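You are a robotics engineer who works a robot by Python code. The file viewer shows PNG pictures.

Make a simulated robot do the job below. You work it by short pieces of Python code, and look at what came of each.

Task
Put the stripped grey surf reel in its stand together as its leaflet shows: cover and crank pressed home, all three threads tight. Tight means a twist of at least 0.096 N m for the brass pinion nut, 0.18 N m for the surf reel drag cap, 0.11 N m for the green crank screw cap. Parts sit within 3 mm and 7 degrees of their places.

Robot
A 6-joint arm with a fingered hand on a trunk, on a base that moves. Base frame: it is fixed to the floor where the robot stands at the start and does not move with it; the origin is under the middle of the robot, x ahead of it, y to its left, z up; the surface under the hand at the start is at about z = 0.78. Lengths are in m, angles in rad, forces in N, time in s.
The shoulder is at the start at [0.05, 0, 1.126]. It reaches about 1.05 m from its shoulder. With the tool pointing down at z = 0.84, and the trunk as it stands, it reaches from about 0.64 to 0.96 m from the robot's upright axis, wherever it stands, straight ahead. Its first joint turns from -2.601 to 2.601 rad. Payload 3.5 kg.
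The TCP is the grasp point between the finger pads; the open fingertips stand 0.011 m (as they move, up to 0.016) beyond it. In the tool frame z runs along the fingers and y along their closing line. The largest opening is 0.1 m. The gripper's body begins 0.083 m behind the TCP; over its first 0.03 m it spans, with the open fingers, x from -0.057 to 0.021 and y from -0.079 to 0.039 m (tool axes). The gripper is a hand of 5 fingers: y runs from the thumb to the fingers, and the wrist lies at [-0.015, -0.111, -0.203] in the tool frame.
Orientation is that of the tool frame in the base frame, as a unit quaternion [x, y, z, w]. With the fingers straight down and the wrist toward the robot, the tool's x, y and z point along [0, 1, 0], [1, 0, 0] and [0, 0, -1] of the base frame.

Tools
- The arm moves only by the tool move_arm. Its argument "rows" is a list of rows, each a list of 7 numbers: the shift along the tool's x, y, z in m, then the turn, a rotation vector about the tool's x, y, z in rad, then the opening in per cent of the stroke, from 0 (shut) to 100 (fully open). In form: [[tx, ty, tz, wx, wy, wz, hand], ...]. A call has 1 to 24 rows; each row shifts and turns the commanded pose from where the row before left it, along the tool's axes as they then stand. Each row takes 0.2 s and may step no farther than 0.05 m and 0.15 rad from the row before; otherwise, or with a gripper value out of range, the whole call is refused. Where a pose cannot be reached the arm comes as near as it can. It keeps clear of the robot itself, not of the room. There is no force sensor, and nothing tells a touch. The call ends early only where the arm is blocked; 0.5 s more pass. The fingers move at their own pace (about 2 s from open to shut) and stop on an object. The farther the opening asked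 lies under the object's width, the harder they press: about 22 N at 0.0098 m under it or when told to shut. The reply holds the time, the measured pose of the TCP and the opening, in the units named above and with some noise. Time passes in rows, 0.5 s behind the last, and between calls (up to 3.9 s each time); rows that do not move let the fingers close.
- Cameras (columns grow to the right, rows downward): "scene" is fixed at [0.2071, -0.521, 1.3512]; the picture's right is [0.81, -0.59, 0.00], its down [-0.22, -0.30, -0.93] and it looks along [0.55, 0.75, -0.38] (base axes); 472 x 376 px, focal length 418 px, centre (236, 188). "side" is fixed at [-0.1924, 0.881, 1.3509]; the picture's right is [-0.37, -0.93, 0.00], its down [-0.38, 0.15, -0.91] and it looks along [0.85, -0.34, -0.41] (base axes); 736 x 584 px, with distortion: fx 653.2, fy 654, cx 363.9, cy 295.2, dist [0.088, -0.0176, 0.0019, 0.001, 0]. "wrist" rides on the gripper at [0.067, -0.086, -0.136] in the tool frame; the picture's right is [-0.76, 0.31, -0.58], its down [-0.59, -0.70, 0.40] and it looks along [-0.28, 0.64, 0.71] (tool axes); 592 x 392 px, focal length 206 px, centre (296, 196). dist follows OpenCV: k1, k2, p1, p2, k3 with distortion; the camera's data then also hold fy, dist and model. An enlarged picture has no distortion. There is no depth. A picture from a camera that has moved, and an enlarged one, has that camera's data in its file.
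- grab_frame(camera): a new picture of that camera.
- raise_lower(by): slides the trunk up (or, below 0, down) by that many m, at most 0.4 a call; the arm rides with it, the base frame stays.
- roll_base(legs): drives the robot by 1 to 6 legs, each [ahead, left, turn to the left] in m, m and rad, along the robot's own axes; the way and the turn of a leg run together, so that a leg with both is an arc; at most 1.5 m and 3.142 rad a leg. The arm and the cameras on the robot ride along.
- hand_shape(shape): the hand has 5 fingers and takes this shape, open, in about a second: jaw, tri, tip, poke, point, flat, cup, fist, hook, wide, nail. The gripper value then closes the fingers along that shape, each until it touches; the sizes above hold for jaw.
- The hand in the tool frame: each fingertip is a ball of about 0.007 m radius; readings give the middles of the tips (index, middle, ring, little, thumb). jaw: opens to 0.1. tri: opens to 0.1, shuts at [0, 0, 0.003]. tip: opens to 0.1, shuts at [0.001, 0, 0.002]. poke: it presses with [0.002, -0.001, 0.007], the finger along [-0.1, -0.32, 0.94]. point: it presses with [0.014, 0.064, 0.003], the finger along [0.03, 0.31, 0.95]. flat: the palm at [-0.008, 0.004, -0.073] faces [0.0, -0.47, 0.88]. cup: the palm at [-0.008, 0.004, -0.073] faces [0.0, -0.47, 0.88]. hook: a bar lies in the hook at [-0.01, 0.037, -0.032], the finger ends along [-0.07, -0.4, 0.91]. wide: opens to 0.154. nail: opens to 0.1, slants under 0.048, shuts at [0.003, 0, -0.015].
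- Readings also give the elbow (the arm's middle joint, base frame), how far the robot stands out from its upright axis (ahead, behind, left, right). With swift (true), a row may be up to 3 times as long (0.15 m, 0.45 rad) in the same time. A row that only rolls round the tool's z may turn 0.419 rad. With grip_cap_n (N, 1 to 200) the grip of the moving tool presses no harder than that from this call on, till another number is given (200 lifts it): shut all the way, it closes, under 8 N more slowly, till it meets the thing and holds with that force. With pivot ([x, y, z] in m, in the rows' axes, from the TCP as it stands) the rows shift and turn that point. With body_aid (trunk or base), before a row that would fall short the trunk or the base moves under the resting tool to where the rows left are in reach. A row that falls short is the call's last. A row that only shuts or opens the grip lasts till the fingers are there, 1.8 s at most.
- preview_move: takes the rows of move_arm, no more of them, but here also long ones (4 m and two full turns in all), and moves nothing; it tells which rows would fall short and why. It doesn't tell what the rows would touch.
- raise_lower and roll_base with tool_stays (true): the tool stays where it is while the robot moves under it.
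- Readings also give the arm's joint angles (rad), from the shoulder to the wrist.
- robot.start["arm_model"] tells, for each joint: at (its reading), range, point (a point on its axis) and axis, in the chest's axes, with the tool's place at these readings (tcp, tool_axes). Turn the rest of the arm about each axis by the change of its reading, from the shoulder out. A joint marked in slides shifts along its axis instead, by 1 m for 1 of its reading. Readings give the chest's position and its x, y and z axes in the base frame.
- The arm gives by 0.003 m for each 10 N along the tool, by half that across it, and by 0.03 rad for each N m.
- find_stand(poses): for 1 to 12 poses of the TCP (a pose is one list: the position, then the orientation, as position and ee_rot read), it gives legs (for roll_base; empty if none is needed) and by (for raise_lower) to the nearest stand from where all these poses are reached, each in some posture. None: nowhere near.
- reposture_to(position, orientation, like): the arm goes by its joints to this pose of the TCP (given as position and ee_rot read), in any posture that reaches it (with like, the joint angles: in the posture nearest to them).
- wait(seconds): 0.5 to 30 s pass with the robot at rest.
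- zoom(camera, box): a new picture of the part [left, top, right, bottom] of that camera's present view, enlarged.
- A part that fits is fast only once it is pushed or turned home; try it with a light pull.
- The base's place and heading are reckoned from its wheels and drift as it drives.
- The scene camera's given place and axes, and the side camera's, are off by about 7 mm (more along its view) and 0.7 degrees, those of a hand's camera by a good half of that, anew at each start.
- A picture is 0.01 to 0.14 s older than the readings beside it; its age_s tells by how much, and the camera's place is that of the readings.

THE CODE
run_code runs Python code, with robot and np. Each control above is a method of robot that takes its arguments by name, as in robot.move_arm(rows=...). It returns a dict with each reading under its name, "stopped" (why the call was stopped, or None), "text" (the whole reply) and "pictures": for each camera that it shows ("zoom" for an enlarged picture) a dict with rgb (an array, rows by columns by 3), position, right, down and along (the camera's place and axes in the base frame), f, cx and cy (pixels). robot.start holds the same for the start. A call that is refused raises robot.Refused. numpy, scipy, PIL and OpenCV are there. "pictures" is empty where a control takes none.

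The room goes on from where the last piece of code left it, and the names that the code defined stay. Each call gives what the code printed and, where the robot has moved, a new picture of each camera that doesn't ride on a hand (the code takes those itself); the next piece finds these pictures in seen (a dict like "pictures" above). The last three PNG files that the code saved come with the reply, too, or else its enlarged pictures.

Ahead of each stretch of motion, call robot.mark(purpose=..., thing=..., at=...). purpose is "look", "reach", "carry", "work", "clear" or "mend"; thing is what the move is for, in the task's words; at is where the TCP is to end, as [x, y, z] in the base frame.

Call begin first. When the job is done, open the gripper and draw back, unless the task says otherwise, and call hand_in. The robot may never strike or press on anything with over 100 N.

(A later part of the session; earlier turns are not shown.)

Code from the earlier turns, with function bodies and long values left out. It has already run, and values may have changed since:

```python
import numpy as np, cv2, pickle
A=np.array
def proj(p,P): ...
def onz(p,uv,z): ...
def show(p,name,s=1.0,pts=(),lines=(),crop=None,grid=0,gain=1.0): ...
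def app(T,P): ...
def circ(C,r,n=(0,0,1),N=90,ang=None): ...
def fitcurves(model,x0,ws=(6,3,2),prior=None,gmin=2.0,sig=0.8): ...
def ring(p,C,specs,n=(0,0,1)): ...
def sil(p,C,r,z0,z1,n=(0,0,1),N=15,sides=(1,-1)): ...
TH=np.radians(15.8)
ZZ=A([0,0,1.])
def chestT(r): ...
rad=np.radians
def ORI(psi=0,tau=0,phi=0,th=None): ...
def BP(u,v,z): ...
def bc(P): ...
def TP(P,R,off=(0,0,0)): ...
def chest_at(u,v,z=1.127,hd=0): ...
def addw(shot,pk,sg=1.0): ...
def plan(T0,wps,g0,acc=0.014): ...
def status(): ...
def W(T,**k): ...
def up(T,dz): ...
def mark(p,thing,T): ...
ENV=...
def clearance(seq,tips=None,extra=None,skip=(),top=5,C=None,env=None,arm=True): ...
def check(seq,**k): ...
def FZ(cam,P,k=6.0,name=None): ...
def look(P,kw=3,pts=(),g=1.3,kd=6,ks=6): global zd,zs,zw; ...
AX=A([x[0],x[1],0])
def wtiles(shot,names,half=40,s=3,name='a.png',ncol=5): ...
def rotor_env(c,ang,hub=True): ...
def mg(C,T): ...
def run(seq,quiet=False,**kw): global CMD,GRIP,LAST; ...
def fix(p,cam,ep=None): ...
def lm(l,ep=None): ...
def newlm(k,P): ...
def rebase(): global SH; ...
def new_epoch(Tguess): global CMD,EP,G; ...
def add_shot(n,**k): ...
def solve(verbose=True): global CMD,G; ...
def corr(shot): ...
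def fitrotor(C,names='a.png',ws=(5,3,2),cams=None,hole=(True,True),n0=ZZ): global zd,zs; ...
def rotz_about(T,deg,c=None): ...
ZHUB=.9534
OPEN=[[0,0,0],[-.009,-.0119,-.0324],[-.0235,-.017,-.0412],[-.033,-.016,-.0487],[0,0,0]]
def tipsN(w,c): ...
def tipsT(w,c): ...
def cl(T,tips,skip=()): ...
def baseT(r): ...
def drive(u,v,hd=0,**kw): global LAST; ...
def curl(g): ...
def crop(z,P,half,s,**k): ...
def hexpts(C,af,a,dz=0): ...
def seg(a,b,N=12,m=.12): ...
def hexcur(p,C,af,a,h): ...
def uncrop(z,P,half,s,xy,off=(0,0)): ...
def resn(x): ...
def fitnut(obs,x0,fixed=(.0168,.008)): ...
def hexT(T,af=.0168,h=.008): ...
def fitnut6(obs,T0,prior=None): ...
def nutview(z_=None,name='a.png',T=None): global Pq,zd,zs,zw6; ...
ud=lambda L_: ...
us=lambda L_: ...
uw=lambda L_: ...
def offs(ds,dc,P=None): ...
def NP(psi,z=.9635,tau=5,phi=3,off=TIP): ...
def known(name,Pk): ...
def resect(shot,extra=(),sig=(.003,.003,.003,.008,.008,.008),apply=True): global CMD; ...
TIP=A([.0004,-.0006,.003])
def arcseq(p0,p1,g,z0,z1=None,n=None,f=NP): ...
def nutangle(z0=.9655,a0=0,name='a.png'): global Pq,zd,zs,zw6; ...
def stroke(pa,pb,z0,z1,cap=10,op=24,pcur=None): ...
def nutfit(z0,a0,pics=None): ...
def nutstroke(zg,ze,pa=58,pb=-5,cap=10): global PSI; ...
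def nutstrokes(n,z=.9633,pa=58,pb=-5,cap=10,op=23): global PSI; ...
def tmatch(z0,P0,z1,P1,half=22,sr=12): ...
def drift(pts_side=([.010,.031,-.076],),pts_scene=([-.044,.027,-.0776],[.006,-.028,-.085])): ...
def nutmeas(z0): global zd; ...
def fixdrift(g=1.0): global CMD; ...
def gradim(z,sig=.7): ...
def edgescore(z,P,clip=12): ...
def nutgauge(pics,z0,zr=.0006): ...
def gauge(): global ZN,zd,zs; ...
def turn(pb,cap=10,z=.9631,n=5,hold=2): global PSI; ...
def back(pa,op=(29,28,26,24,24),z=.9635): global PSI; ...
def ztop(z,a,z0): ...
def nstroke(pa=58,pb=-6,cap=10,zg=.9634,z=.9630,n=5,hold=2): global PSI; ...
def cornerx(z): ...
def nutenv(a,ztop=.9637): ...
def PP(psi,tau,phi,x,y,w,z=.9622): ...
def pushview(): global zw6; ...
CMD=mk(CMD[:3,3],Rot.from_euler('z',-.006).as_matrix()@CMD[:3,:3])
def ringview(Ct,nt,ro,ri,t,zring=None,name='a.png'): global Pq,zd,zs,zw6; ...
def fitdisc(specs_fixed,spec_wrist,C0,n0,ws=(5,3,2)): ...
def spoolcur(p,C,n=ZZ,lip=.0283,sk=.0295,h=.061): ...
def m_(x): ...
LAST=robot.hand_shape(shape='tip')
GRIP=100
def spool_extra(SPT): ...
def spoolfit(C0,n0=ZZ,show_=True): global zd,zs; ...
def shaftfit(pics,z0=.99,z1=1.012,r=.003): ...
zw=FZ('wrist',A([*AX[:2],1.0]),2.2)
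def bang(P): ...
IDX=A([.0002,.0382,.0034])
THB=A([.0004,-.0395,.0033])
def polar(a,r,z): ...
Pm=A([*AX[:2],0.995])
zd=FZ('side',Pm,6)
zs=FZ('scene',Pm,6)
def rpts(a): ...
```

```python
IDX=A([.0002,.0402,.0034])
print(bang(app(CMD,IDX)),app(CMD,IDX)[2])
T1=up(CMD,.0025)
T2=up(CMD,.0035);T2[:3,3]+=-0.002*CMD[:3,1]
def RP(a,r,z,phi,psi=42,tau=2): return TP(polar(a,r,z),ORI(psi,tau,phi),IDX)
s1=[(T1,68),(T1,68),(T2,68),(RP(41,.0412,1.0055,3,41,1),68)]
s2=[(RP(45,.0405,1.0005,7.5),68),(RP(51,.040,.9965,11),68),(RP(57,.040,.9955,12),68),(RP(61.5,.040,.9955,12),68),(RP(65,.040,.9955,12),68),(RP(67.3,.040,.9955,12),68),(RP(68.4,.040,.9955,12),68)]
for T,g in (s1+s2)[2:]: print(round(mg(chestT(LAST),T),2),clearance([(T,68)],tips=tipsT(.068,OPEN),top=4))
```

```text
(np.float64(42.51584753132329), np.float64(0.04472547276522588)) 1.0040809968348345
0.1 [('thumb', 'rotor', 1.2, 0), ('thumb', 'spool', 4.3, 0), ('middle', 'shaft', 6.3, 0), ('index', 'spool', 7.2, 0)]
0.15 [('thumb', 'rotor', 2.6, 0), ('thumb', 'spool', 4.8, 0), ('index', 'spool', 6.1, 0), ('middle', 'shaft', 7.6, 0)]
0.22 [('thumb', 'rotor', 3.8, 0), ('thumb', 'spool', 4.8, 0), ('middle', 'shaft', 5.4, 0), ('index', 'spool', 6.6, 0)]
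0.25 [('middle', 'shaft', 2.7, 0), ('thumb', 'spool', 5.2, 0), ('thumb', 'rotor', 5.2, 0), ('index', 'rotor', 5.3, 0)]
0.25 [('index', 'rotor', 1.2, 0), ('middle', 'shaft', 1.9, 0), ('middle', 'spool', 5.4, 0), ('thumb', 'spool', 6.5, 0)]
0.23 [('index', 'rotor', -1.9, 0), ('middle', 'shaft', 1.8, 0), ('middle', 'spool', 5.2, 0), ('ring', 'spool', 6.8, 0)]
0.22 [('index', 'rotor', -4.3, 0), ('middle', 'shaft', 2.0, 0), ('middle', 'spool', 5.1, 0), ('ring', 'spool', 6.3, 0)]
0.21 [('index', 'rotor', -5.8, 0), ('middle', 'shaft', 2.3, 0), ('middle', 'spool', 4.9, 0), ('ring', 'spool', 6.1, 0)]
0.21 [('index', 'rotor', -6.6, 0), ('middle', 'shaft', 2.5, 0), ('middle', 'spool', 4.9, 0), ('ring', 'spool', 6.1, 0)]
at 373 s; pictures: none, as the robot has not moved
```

```python
s2=[(RP(45,.0405,1.001,8.5),68),(RP(51,.040,.9972,13),68)]+[(RP(a,.040,.9966,14),68) for a in (57,61.5,65,67.3,68.4)]
print(clearance(s2,tips=tipsT(.068,OPEN),top=5))
mark('clear','spool',s1[-1][0])
run(s1[:3],quiet=True)
mark('mend','rotor',s2[-1][0])
run(s1[3:]+s2,quiet=True);status()
zd=FZ('side',Pm,6);zs=FZ('scene',Pm,6)
show(zd,'a.png',1.6,pts=[proj(zd,p) for p in rpts(180)+[app(CMD,IDX)]],gain=1.3)
show(zs,'b.png',2.5,pts=[proj(zs,p) for p in rpts(180)],gain=1.3)
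```

```text
[('index', 'rotor', -6.4, 6), ('middle', 'shaft', 4.3, 3), ('thumb', 'spool', 4.5, 0), ('thumb', 'rotor', 5.6, 0), ('middle', 'spool', 6.4, 6)]
t 375.7 bench [-0.0123  0.0061  1.0119] err mm [ 2.3 -4.6  2.3] rot [ 0.002  -0.0006 -0.0116] w 0.0698 chest z 1.2091
   tips [[-0.0008, 0.0403, 0.0029], [-0.0074, -0.0119, -0.0323], [-0.024, -0.017, -0.0416], [-0.0332, -0.016, -0.0492], [0.0002, -0.0419, 0.0031]] q [0.08, 1.621, 0.0, 0.047, 0.318, -1.37, -0.826]
at 376 s; pictures: scene, side, a.png, b.png
```

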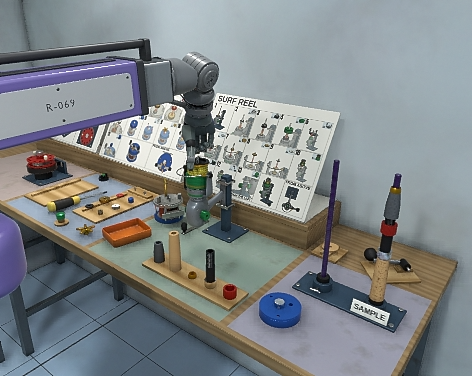

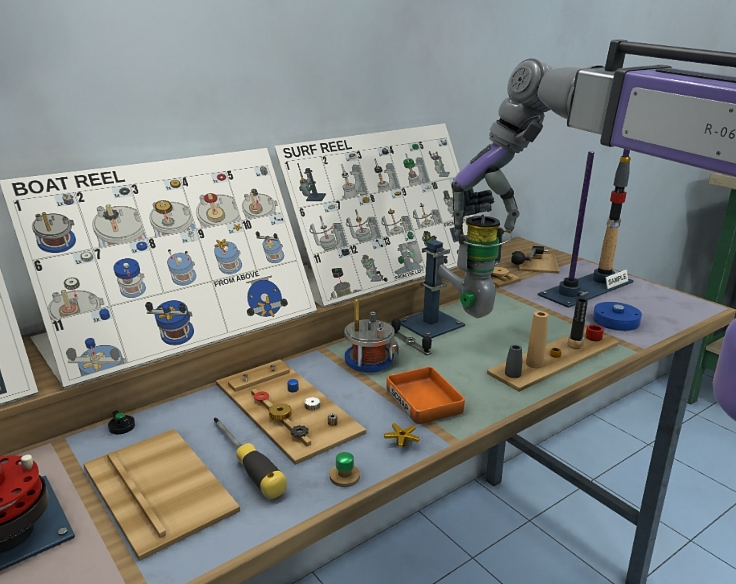

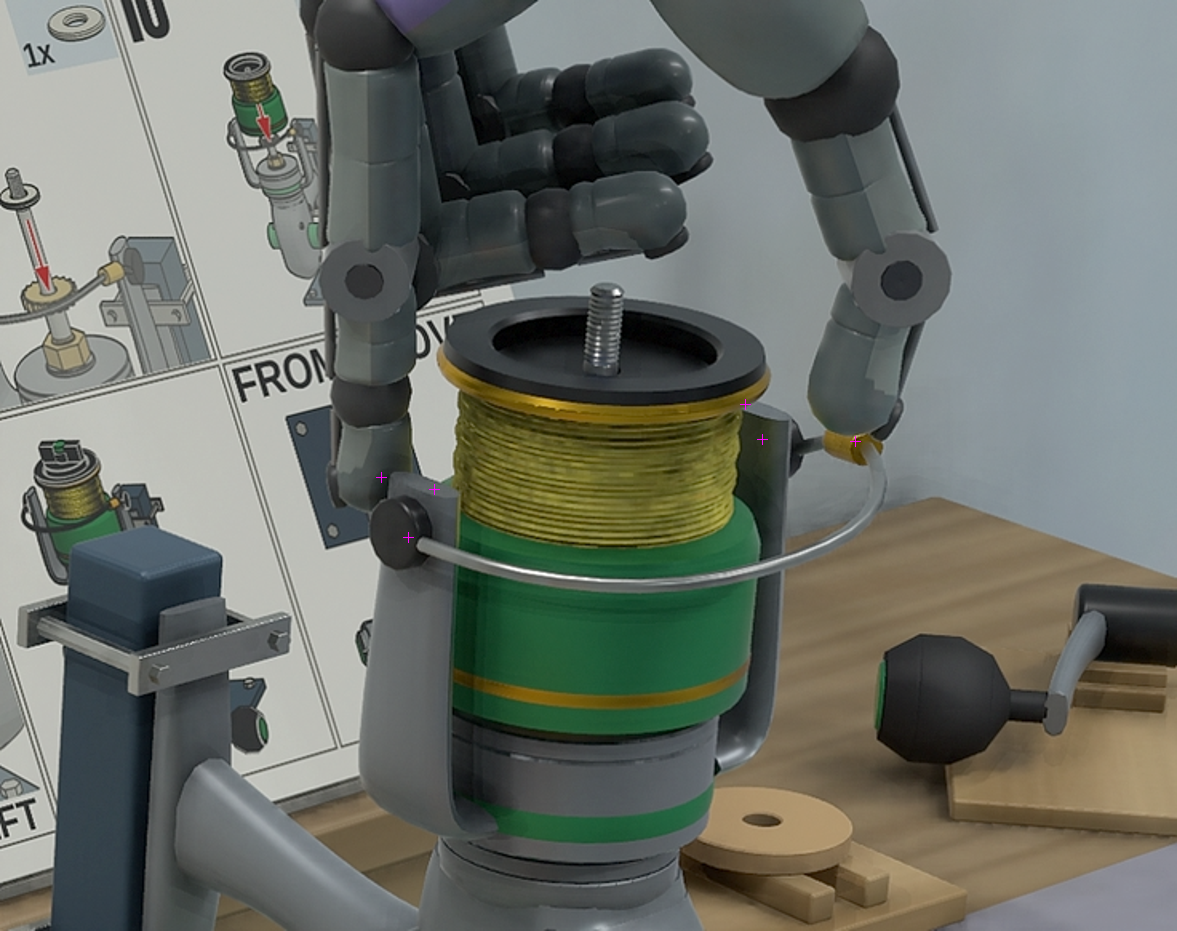

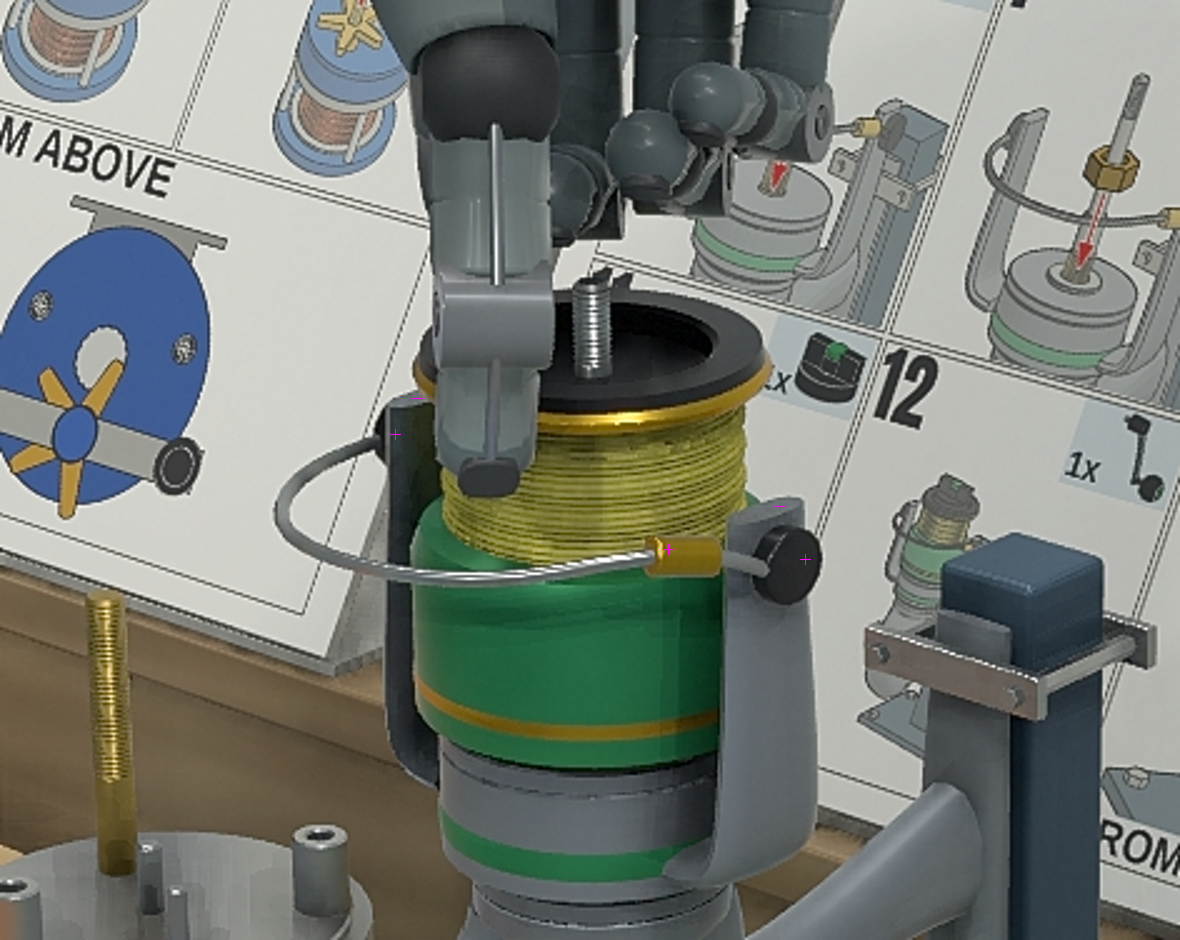

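```python
Pd=lm('dragcap');print(bc(Pd))
z1=FZ('side',Pd,6);I1=crop(z1,Pd,130,4)
z2=FZ('scene',Pd,6)
print(type(I1))
show(z1,'a.png',4,crop=None) if False else None
from PIL import Image
def cr(z,P,half,s):
    c=proj(z,P);x0=int(c[0]-half);y0=int(c[1]-half)
    im=Image.fromarray(z['rgb']).crop((x0,y0,x0+2*half,y0+2*half)).resize((int(2*half*s),)*2,Image.BICUBIC)
    a=np.clip(255*(np.asarray(im)/255.)**.6,0,255).astype(np.uint8);return Image.fromarray(a)
cr(z1,Pd,130,4).save('a.png')
zl=robot.zoom(camera='side',box=[315,240,395,303])['pictures']['zoom'];Image.fromarray(zl['rgb']).resize((1104,876),Image.BICUBIC).save('b.png')
zl=robot.zoom(camera='scene',box=[200,160,280,224])['pictures']['zoom'];Image.fromarray(zl['rgb']).resize((944,752),Image.BICUBIC).save('c.png')
```

```text
[0.1344 0.5891 0.7996]
<class 'PIL.Image.Image'>
at 376 s; pictures: a.png, b.png, c.png
```

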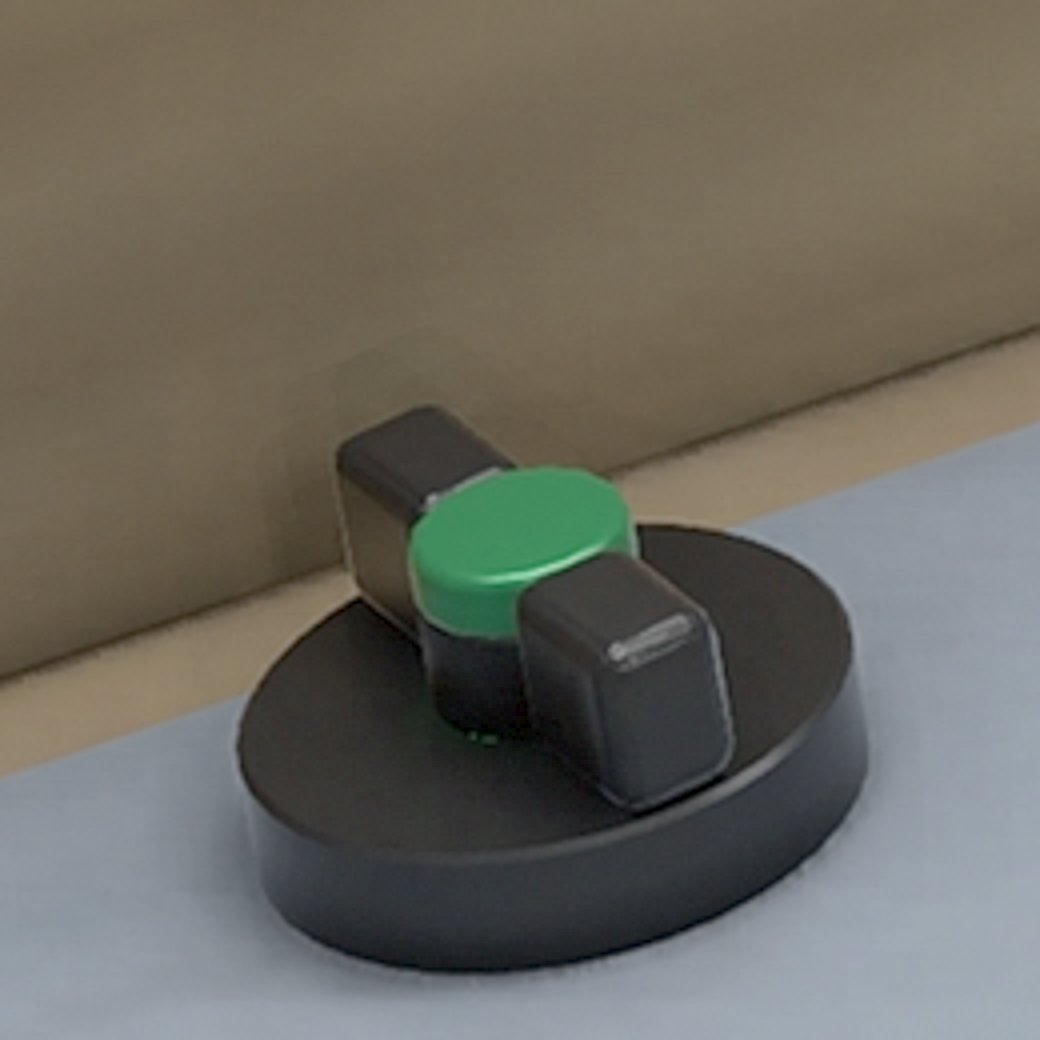

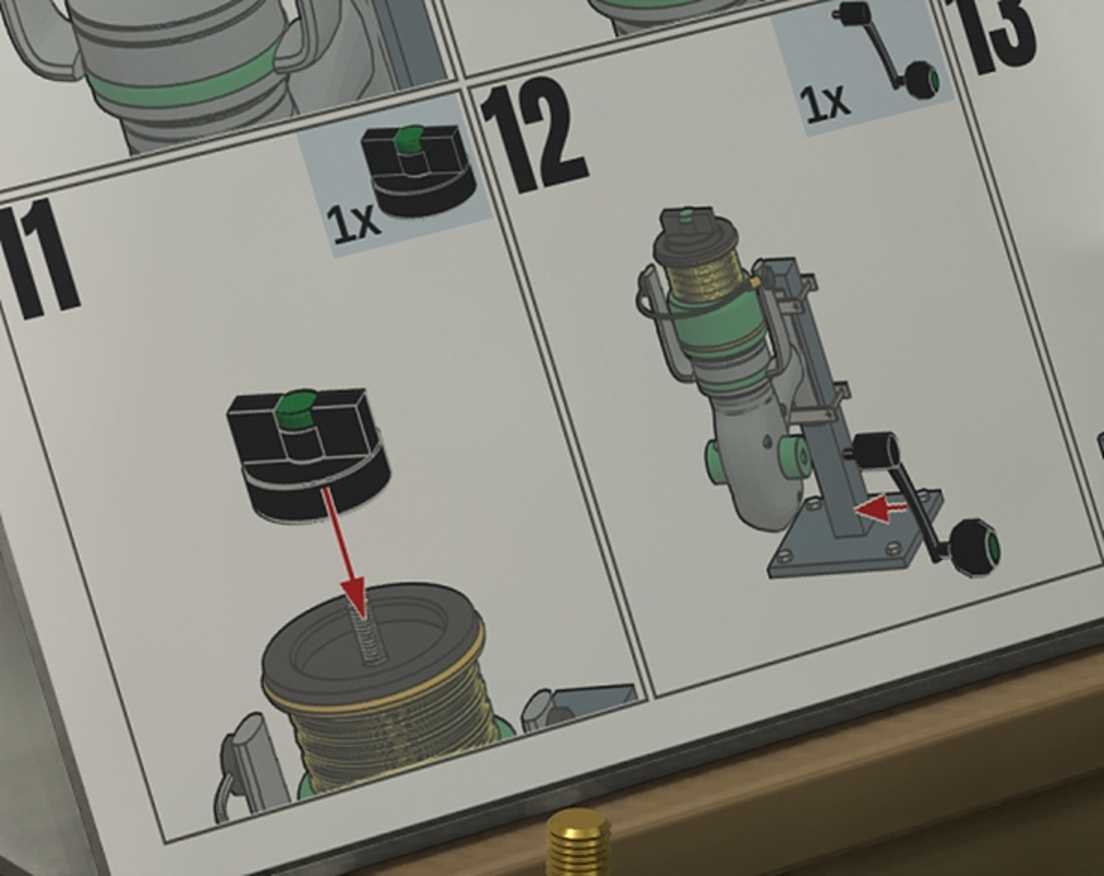

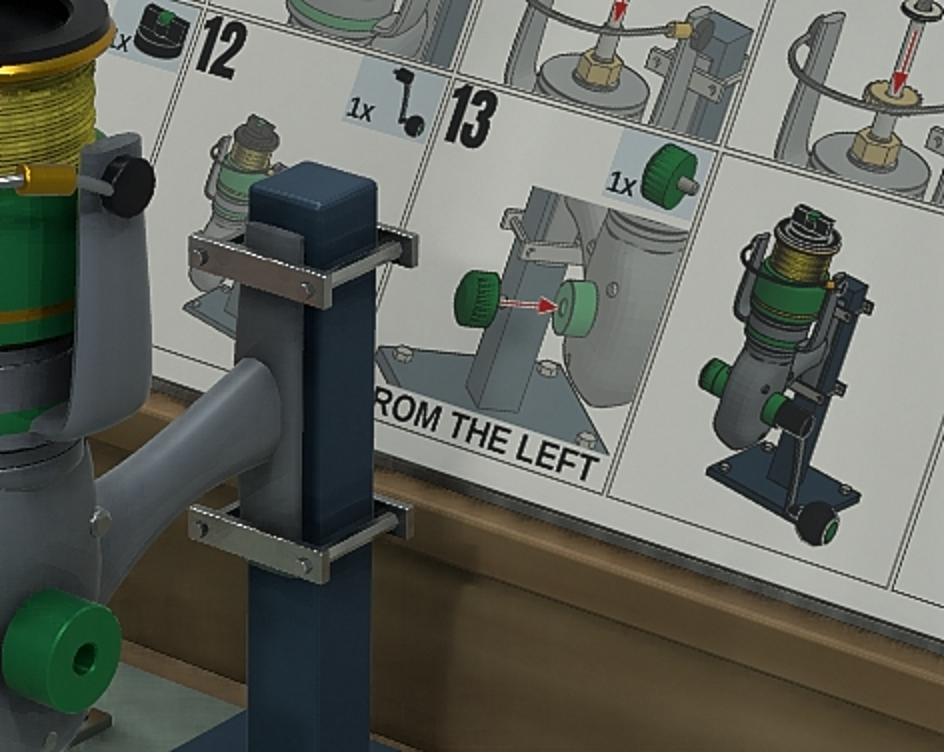

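```python
c=proj(z1,Pd);x0=int(c[0]-130);y0=int(c[1]-130)
def u4(x,y): return (x0+(x+.5)/4-.5,y0+(y+.5)/4-.5)
# disc
def dm(x):
    C=A([x[0],x[1],x[2]])
    return ring(z1,C,[(x[3],0,[(-80,80)]),(x[3],x[4],[(100,140),(-140,-100)])],ZZ)+sil(z1,C,x[3],.002,.006,ZZ)
x,e=fitcurves(dm,[Pd[0],Pd[1],.7803,.0176,.0084],ws=(8,4,2),prior=[.003,.003,.0002,.002,.002]);print(bc(x[:3]),x[3:],e)
DC0=x[:3].copy()
for nm,xy in dict(green=(522,525),w1a=(338,455),w1b=(435,403),w2a=(598,672),w2b=(708,618)).items():
    print(nm,[ (np.round(bc(onz(z1,u4(*xy),z))-bc(DC0),4)[:2]*1000).tolist() for z in (.798,.7995,.801)])
print('wing foot',[ (np.round(bc(onz(z1,u4(*xy),.7803+x[4]))-bc(DC0),4)[:2]*1000).tolist() for xy in ((630,812),(735,760),(358,595))])
res=[]
for u in np.arange(-.72,-.55,.02):
  for v in np.arange(-.05,.5,.05):
    Cc=chest_at(u,v,1.2088)
    m1=max(min(mg(Cc,TP(BP(.134,.589,z),ORI(ps,0,0),TIP)) for z in (.797,.87)) for ps in (-65,-75,-85))
    ok=[ps for ps in range(-100,70,10) if min(mg(Cc,TP(BP(0,0,z),ORI(ps,0,0),TIP)) for z in (1.03,1.055))>.05]
    if m1>.03: print(round(u,2),round(v,2),round(m1,2),ok)
```

```text
[0.1327 0.5898 0.7803] [0.0176 0.0086] 0.24071656523076831
green [[4.0, -1.2], [1.7, -0.6], [-0.6, -0.0]]
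w1a [[18.3, 5.3], [15.9, 5.8], [13.6, 6.4]]
w1b [[20.400000000000002, -1.4], [18.0, -0.8], [15.7, -0.2]]
w2a [[-14.1, 0.4], [-16.299999999999997, 1.0], [-18.599999999999998, 1.6]]
w2b [[-12.5, -6.8], [-14.7, -6.2], [-17.0, -5.6]]
wing foot [[-15.9, 0.4], [-14.4, -6.5], [16.6, 5.8999999999999995]]
-0.7 0.4 0.04 [-100, -90, -80, -70, -60, -50, -40, -30, -20, -10, 0, 10, 20, 30]
-0.7 0.45 0.12 [-100, -90, -80, -70, -60, -50, -40, -30, -20, -10, 0, 10, 20, 30]
-0.68 0.4 0.12 [-100, -90, -80, -70, -60, -50, -40, -30, -20, -10, 0, 10, 20, 30]
-0.68 0.45 0.21 [-100, -90, -80, -70, -60, -50, -40, -30, -20, -10, 0, 10, 20, 30]
-0.66 0.35 0.12 [-100, -90, -80, -70, -60, -50, -40, -30, -20, -10, 0, 10, 20, 30]
-0.66 0.4 0.21 [-100, -90, -80, -70, -60, -50, -40, -30, -20, -10, 0, 10, 20, 30]
-0.66 0.45 0.3 [-100, -90, -80, -70, -60, -50, -40, -30, -20, -10, 0, 10, 20, 30]
-0.64 0.3 0.09 [-100, -90, -80, -70, -60, -50, -40, -30, -20, -10, 0, 10, 20, 30]
-0.64 0.35 0.2 [-100, -90, -80, -70, -60, -50, -40, -30, -20, -10, 0, 10, 20, 30]
-0.64 0.4 0.3 [-100, -90, -80, -70, -60, -50, -40, -30, -20, -10, 0, 10, 20, 30]
-0.64 0.45 0.39 [-100, -90, -80, -70, -60, -50, -40, -30, -20, -10, 0, 10, 20, 30]
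-0.62 0.25 0.04 [-100, -90, -80, -70, -60, -50, -40, -30, -20, -10, 0, 10, 20, 30, 40]
-0.62 0.3 0.17 [-100, -90, -80, -70, -60, -50, -40, -30, -20, -10, 0, 10, 20, 30]
-0.62 0.35 0.29 [-100, -90, -80, -70, -60, -50, -40, -30, -20, -10, 0, 10, 20, 30]
-0.62 0.4 0.39 [-100, -90, -80, -70, -60, -50, -40, -30, -20, -10, 0, 10, 20, 30]
-0.62 0.45 0.48 [-100, -90, -80, -70, -60, -50, -40, -30, -20, -10, 0, 10, 20]
-0.6 0.25 0.12 [-100, -90, -80, -70, -60, -50, -40, -30, -20, -10, 0, 10, 20, 30]
-0.6 0.3 0.25 [-100, -90, -80, -70, -60, -50, -40, -30, -20, -10, 0, 10, 20, 30]
-0.6 0.35 0.37 [-100, -90, -80, -70, -60, -50, -40, -30, -20, -10, 0, 10, 20, 30]
-0.6 0.4 0.48 [-100, -90, -80, -70, -60, -50, -40, -30, -20, -10, 0, 10, 20, 30]
-0.6 0.45 0.57 [-100, -90, -80, -70, -60, -50, -40, -30, -20, -10, 0, 10, 20]
-0.58 0.2 0.05 [-100, -90, -80, 20, 30, 40]
-0.58 0.25 0.2 [-100, -90, -80, -70, -60, 0, 10, 20, 30]
-0.58 0.3 0.33 [-100, -90, -80, -70, -60, -50, -40, -30, -20, -10, 0, 10, 20, 30]
-0.58 0.35 0.46 [-100, -90, -80, -70, -60, -50, -40, -30, -20, -10, 0, 10, 20, 30]
-0.58 0.4 0.57 [-100, -90, -80, -70, -60, -50, -40, -30, -20, -10, 0, 10, 20]
-0.58 0.45 0.6 [-100, -90, -80, -70, -60, -50, -40, -30, -20, -10, 0, 10, 20]
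-0.56 0.2 0.13 [-100, -90, 30, 40]
-0.56 0.25 0.28 [-100, -90, -80, 10, 20, 30]
-0.56 0.3 0.42 [-100, -90, -80, -70, -60, -10, 0, 10, 20, 30]
-0.56 0.35 0.54 [-100, -90, -80, -70, -60, -50, -40, -30, -20, -10, 0, 10, 20]
-0.56 0.4 0.59 [-100, -90, -80, -70, -60, -50, -40, -30, -20, -10, 0, 10, 20]
-0.56 0.45 0.59 [-100, -90, -80, -70, -60, -50, -40, -30, -20, -10, 0, 10, 20]
at 376 s; pictures: none, as the robot has not moved
```

```python
s3=[(RP(a,.040,.9966,14),68) for a in (70.3,71.9,71.9)]
run(s3,quiet=True)
Tup=TP(BP(-0.005,0.03,1.085),ORI(36,2,8),TIP)
s4=plan(CMD,[W(RP(70,.0405,1.003,14),g=68,v=.008),W(RP(68,.041,1.035,13),g=66),W(Tup,g=50)],GRIP)
check(s4,tips=tipsT(.068,OPEN))
mark('clear','rotor',Tup)
run(s4,quiet=True);status()
zd=FZ('side',Pm,6);zs=FZ('scene',Pm,6)
show(zd,'a.png',1.3,pts=[proj(zd,p) for p in rpts(180)],gain=1.3)
show(zs,'b.png',2,pts=[proj(zs,p) for p in rpts(180)],gain=1.3)
```

```text
5 rows; margin 0.2 dq max [0.01 0.04 0.   0.   0.01 0.03 0.06] end q [ 0.05  1.75  0.    0.04  0.35 -1.38 -0.68]
  clear [('index', 'rotor', 1.2, 0), ('index', 'spool', 6.7, 0), ('thumb', 'spool', 13.2, 0), ('middle', 'shaft', 14.0, 0), ('middle', 'spool', 15.9, 0)]
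t 377.9 bench [-0.0044  0.0246  1.0896] err mm [ 1.1 -5.5  1.7] rot [-0.0042  0.0002 -0.0116] w 0.0495 chest z 1.2091
   tips [[0.0002, 0.0302, 0.0044], [-0.0087, -0.0124, -0.0328], [-0.024, -0.017, -0.0416], [-0.0332, -0.016, -0.0492], [-0.0001, -0.0336, 0.003]] q [0.063, 1.761, 0.0, 0.04, 0.34, -1.386, -0.679]
at 378 s; pictures: scene, side, a.png, b.png
```

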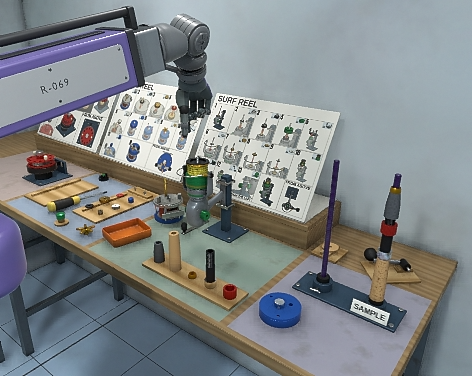

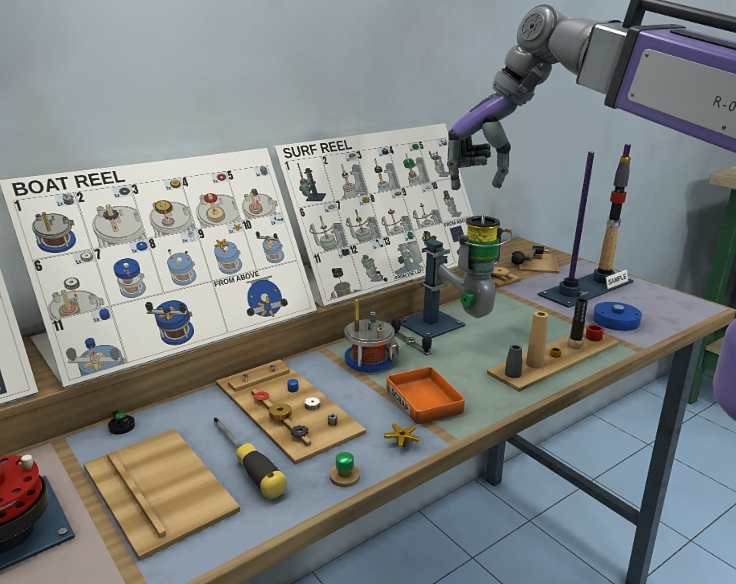

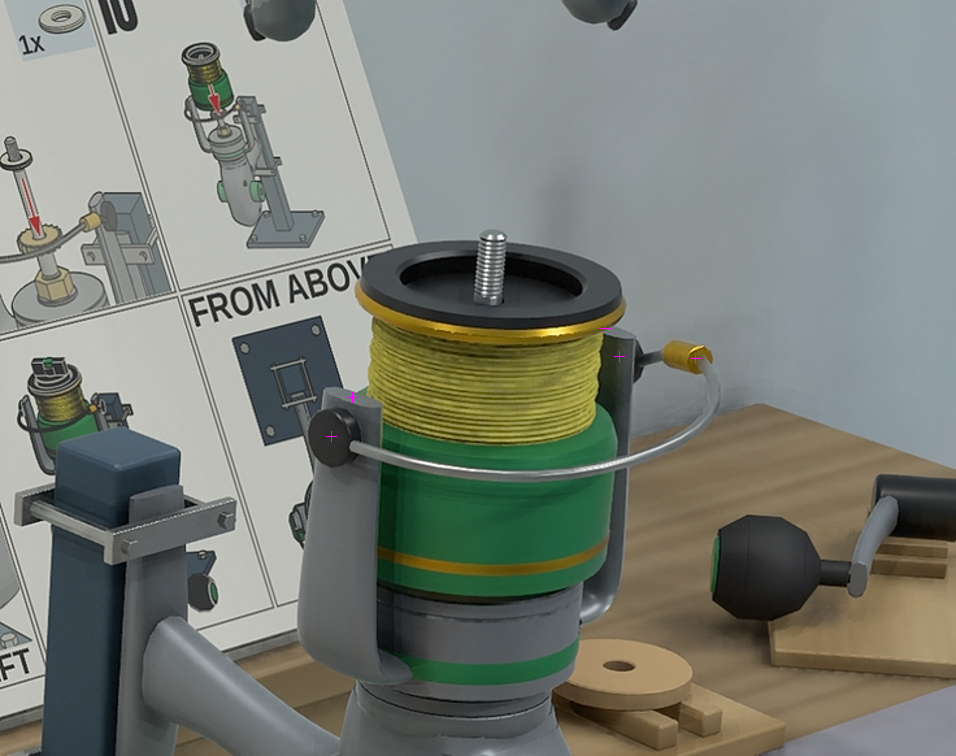

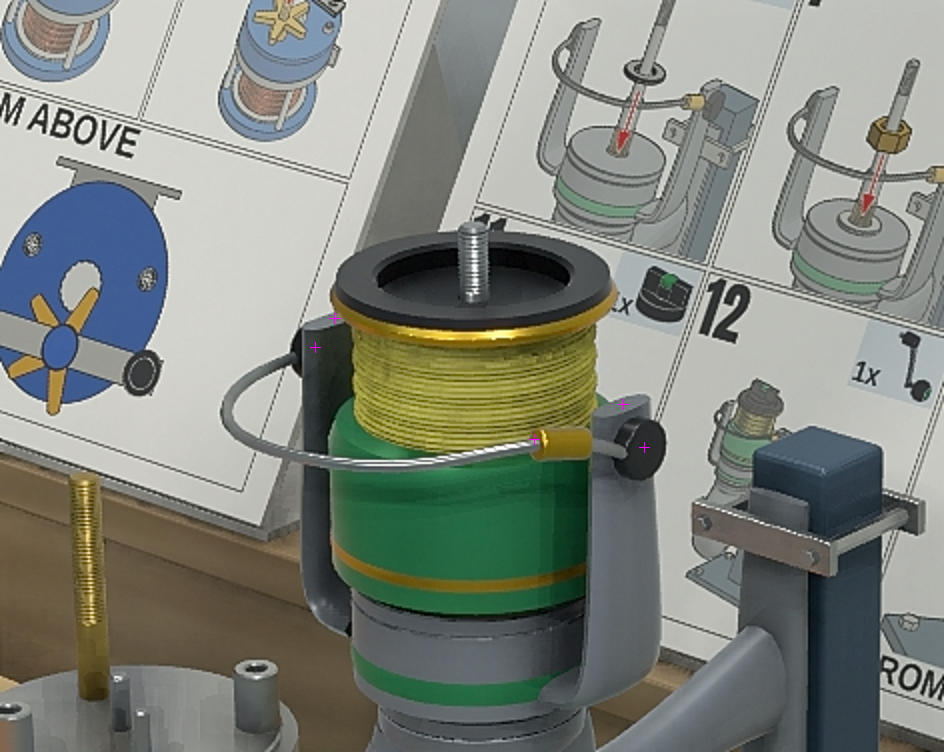

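```python
ENV['rotor']=rotor_env(A([0,0,ZHUB]),180)
Cs,ns=spoolfit(A([*AX[:2],1.0182]),show_=False)
Tg=TP(DC0+A([0,0,.0086+.008]),ORI(-78,0,0),TIP)
mark('reach','surf reel drag cap',Tg)
drive(-0.605,0.295)
status()
add_shot('w11a')
wtiles('w11a',['boltBL','sbolt','boltFR','boatpin','star','wgear','dragcap','shaft','leafTL','cone'],half=60,s=2)
```

```text
top [-0.0005 -0.0003  1.0181] tilt u,v deg [-0.14 -0.15] hole entry [-0.0004 -0.0002  0.9811] dims [0.0299 0.0617 0.0272 0.0245] 0.1097914422487033
leg [0.011 0.298 0.001]
reading - guess [ 2.2975 -7.3789 -0.1716]
t 380.0 bench [0.0081 0.3162 1.0894] err mm [ 1.1 -7.7  1.5] rot [-0.0023 -0.0004 -0.0157] w 0.0503 chest z 1.2086
   tips [[-0.0003, 0.0319, 0.0033], [-0.0087, -0.0124, -0.0328], [-0.0239, -0.0156, -0.0413], [-0.0332, -0.016, -0.0492], [-0.0005, -0.0332, 0.0031]] q [0.066, 1.761, 0.0, 0.04, 0.344, -1.388, -0.681]
t 380.0 bench [0.0081 0.3162 1.0894] err mm [ 1.1 -7.7  1.5] rot [-0.0023 -0.0004 -0.0157] w 0.0503 chest z 1.2086
   tips [[-0.0003, 0.0319, 0.0033], [-0.0087, -0.0124, -0.0328], [-0.0239, -0.0156, -0.0413], [-0.0332, -0.016, -0.0492], [-0.0005, -0.0332, 0.0031]] q [0.066, 1.761, 0.0, 0.04, 0.344, -1.388, -0.681]
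boltFR out
shaft out
cone out
at 380 s; pictures: scene, side, a.png
```

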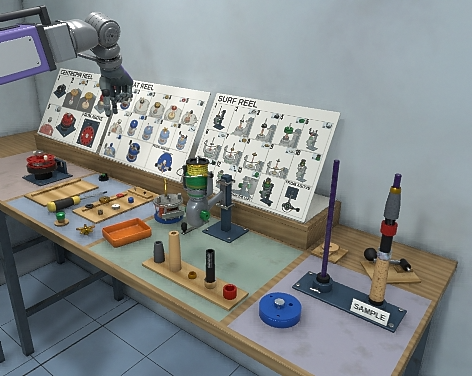

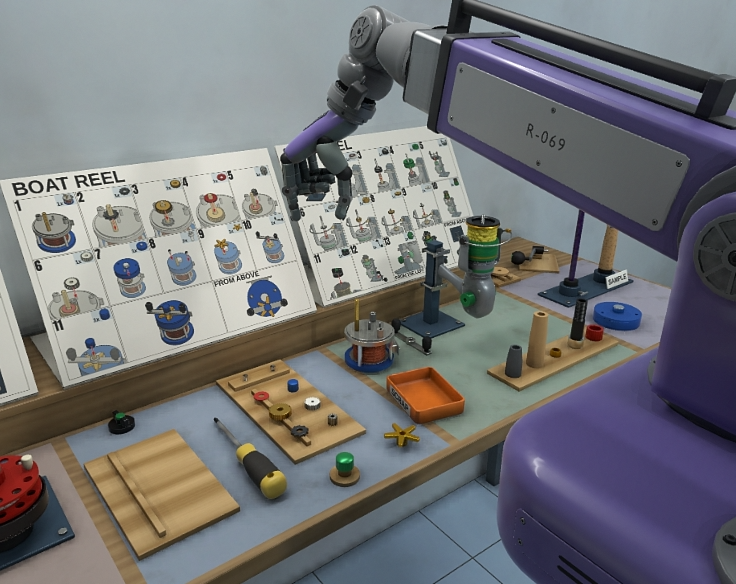

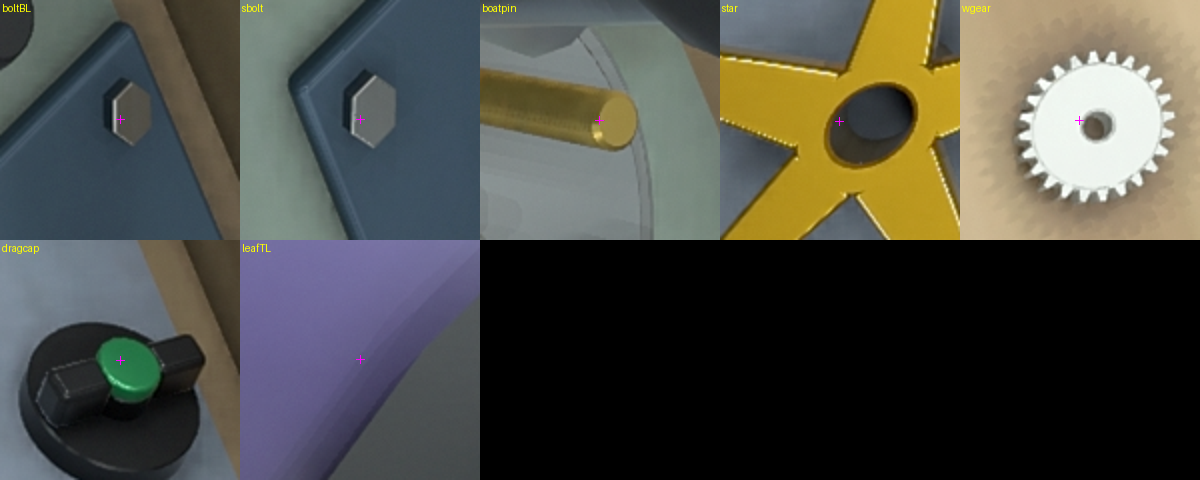

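```python
addw('w11a',{'boltBL':(132,113),'sbolt':(374,110.5),'boatpin':(618,121),'star':(871,125),'wgear':(1099,126),'dragcap':(129,366)})
T=resect('w11a',sig=(.006,.006,.002,.005,.005,.01))
Tg=TP(DC0+A([0,0,.0086+.008]),ORI(-78,0,0),TIP)
Th=up(Tg,.045)
wps=[W(TP(BP(.04,.44,1.03),ORI(-15,0,3),TIP),g=40),W(TP(BP(.105,.56,.93),ORI(-65,0,0),TIP),g=32),W(Th,g=28)]
seq=plan(CMD,wps,GRIP)
check(seq,top=6);check([(Tg,28)],top=6,tips=tipsT(.028,curl(28)))
print(LAST['text'][-600:])
```

```text
offset u,v,z mm [-2.67  2.66  0.55] rot [ 0.0009 -0.002   0.0037] res [-0.  -0.4  0.4  0.1 -0.4 -0.2 -0.   0.3 -0.7 -0.2  0.9  0.2  0.6 -0.1 -0.2  0.2 -0.4  0.4]
18 rows; margin 0.11 dq max [0.06 0.04 0.   0.04 0.12 0.07 0.21] end q [-0.57  1.36  0.    0.3  -0.6  -1.61  1.97]
  clear [('index', 'shelf', 14.3, 17), ('index', 'leaf', 23.3, 17), ('thumb', 'shelf', 29.4, 17), ('middle', 'shelf', 32.6, 17), ('cam', 'leaf', 32.9, 17), ('index', 'dragcap', 35.8, 17)]
1 rows; margin 0.09 dq max  end q [-0.57  1.31  0.    0.31 -0.6  -1.56  2.  ]
  clear [('index', 'dragcap', -5.2, 0), ('thumb', 'dragcap', -3.5, 0), ('index', 'shelf', 8.2, 0), ('thumb', 'table', 9.4, 0), ('index', 'table', 9.6, 0), ('cam', 'leaf', 11.4, 0)]
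.6292, 0.6117, 1.0894]
ee_rot: [0.33, 0.941, -0.061, -0.039]
grip_width: 0.0503
shape: tip
fingertips: [[-0.0003, 0.0319, 0.0033], [-0.0087, -0.0124, -0.0328], [-0.0239, -0.0156, -0.0413], [-0.0332, -0.016, -0.0492], [-0.0005, -0.0332, 0.0031]]
joint angles: [0.066, 1.761, 0.0, 0.04, 0.344, -1.388, -0.681]
elbow: [0.4981, 0.515, 1.291]
trunk travel left (down, up): [-0.704, 0.006]
robot x, y, heading: [0.0456, 0.4171, 0.269]
stands out: [0.678, 0.331, 0.316, 0.31]
chest position: [0.0473, 0.4179, 1.2086]
chest axes: [[0.9643, 0.2649, -0.0006], [-0.2649, 0.9643, -0.0001], [0.0006, 0.0002, 1.0]]
at 380 s; pictures: none, as the robot has not moved
```

```python
for ps in (-80,-74,-68):
  for tau in (-6,0,6):
    T=TP(DC0+A([0,0,.0166]),ORI(ps,tau,0),TIP)
    print(ps,tau,round(mg(chestT(LAST),T),2),clearance([(T,28)],tips=tipsT(.028,curl(28)),skip=('dragcap','table'),top=4))
```

```text
-80 -6 -0.03 [('cam', 'leaf', -9.2, 0), ('index', 'shelf', 3.3, 0), ('index', 'leaf', 11.8, 0), ('thumb', 'shelf', 14.4, 0)]
-80 0 0.07 [('cam', 'leaf', 8.1, 0), ('index', 'shelf', 9.1, 0), ('index', 'leaf', 18.4, 0), ('thumb', 'shelf', 20.8, 0)]
-80 6 0.16 [('index', 'shelf', 14.8, 0), ('index', 'leaf', 24.6, 0), ('thumb', 'shelf', 25.3, 0), ('cam', 'leaf', 25.3, 0)]
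-74 -6 0.02 [('index', 'shelf', 0.7, 0), ('cam', 'leaf', 1.2, 0), ('index', 'leaf', 9.0, 0), ('palm', 'leaf', 13.4, 0)]
-74 0 0.12 [('index', 'shelf', 6.2, 0), ('index', 'leaf', 15.5, 0), ('cam', 'leaf', 18.2, 0), ('middle', 'shelf', 21.3, 0)]
-74 6 0.22 [('index', 'shelf', 11.8, 0), ('index', 'leaf', 21.6, 0), ('middle', 'shelf', 25.3, 0), ('palm', 'shelf', 27.2, 0)]
-68 -6 0.08 [('index', 'shelf', -1.8, 0), ('index', 'leaf', 6.6, 0), ('palm', 'leaf', 11.9, 0), ('cam', 'leaf', 12.1, 0)]
-68 0 0.18 [('index', 'shelf', 3.5, 0), ('index', 'leaf', 12.7, 0), ('middle', 'shelf', 17.9, 0), ('palm', 'leaf', 19.8, 0)]
-68 6 0.28 [('index', 'shelf', 8.8, 0), ('index', 'leaf', 18.6, 0), ('middle', 'shelf', 22.0, 0), ('palm', 'shelf', 25.9, 0)]
at 380 s; pictures: none, as the robot has not moved
```

```python
Rg=ORI(-78,5,0)
Tg=TP(DC0+A([0,0,.0166]),Rg,TIP)
Th=up(Tg,.032)
wps=[W(TP(BP(.04,.44,1.03),ORI(-15,2,3),TIP),g=40),W(TP(BP(.105,.565,.92),ORI(-68,5,0),TIP),g=32),W(Th,g=26)]
seq=plan(CMD,wps,GRIP)
check(seq,top=6)
run(seq,quiet=True);status()
look(DC0+A([0,0,.015]),kw=4,pts=[DC0+A([0,0,.0197])])
```

```text
19 rows; margin 0.1 dq max [0.05 0.04 0.   0.04 0.11 0.07 0.21] end q [-0.58  1.34  0.    0.29 -0.63 -1.53  2.05]
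  clear [('index', 'shelf', 14.1, 18), ('index', 'leaf', 23.6, 18), ('index', 'dragcap', 23.7, 18), ('thumb', 'dragcap', 24.4, 18), ('middle', 'shelf', 28.5, 18), ('thumb', 'shelf', 29.4, 18)]
t 384.3 bench [0.1378 0.5779 0.8332] err mm [ 8.5 -9.3  1.4] rot [-0.0001 -0.0013 -0.0138] w 0.0247 chest z 1.2084
   tips [[-0.0003, 0.0194, 0.0038], [-0.0087, -0.0124, -0.0328], [-0.0235, -0.0165, -0.0407], [-0.0332, -0.016, -0.0492], [-0.0008, -0.021, 0.0028]] q [-0.559, 1.344, 0.0, 0.288, -0.632, -1.529, 2.042]
at 384 s; pictures: scene, side, a.png, b.png, c.png
```

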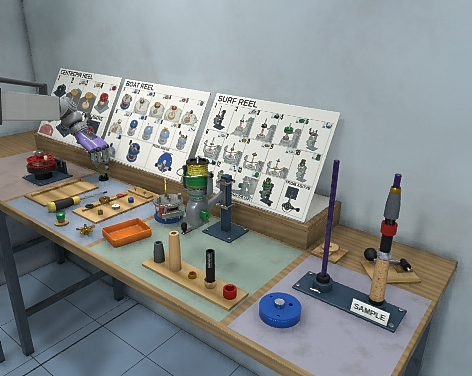

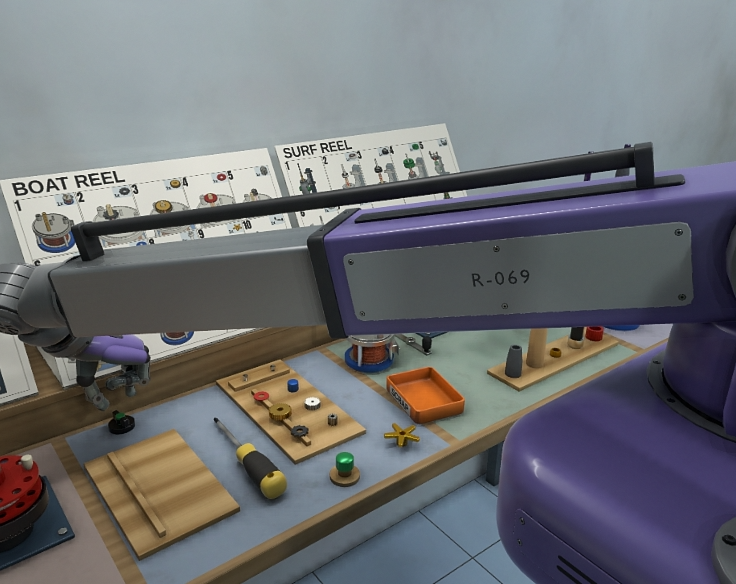

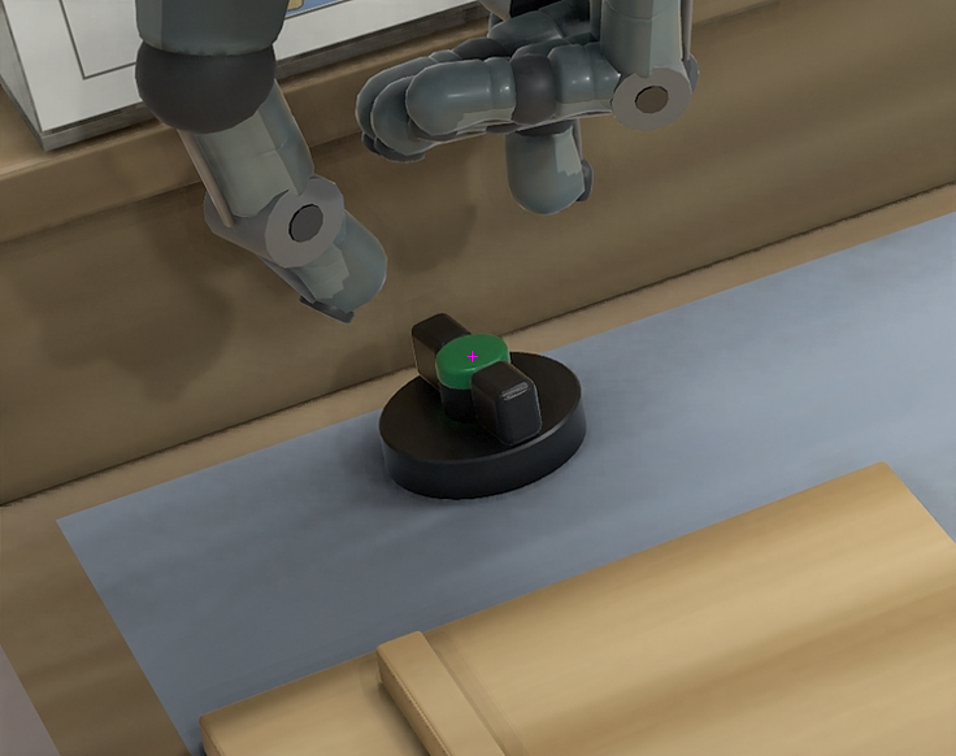

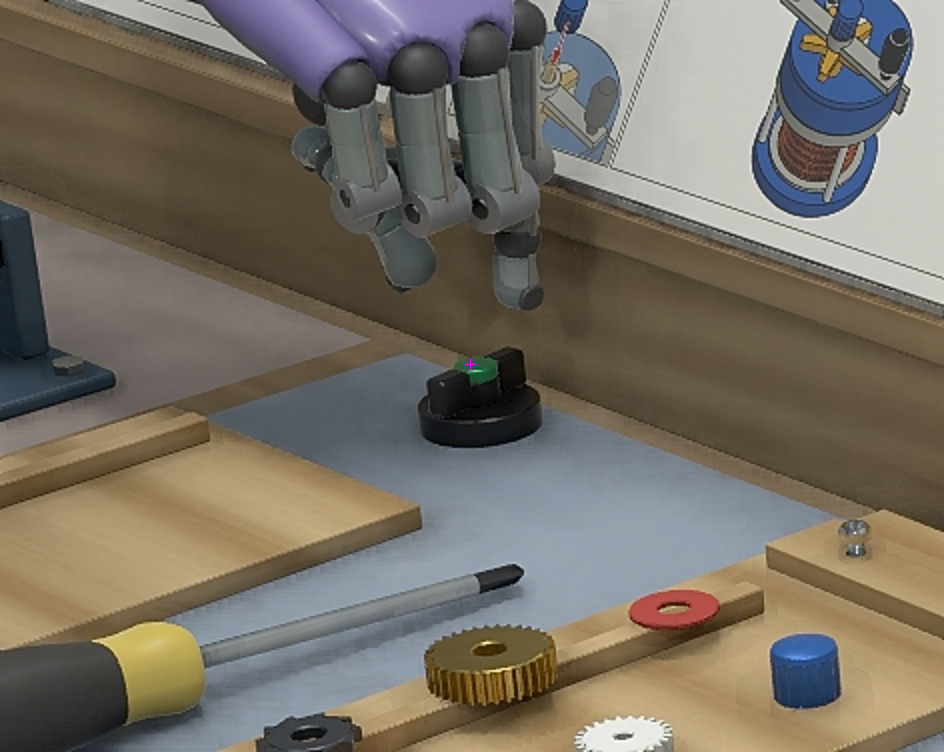

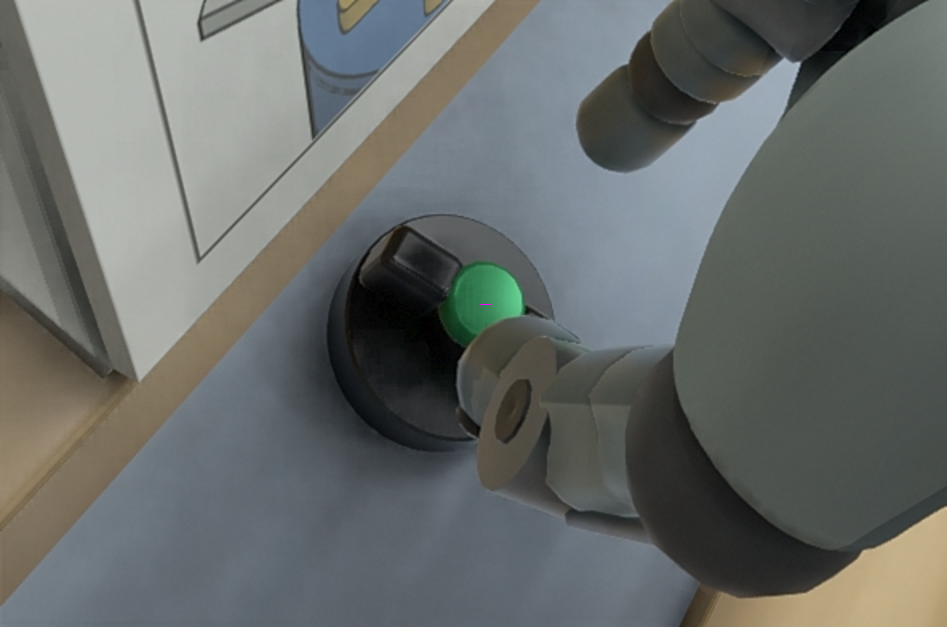

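```python
G0=onz(zw,(488/1.6,300/1.6),0.800);print('green from wrist',bc(G0))
ti=A([-.0003,.0194,.0038]);tt=A([-.0008,-.021,.0028])
def ballc(z,P,r):
    n=z['position']-P;return proj(z,circ(P,r,n/np.linalg.norm(n)))
for z,nm,h,s in ((zd,'a.png',170,3),(zs,'b.png',90,5)):
    crop(z,app(CMD,TIP)-A([0,0,.012]),h,s,lines=[ballc(z,app(CMD,ti),.007),ballc(z,app(CMD,tt),.007),proj(z,circ(DC0+A([0,0,.0086]),.0176)),proj(z,circ(DC0+A([0,0,.0197]),.0065))]).save(nm)
```

```text
green from wrist [0.1327 0.589  0.8   ]
at 384 s; pictures: a.png, b.png
```

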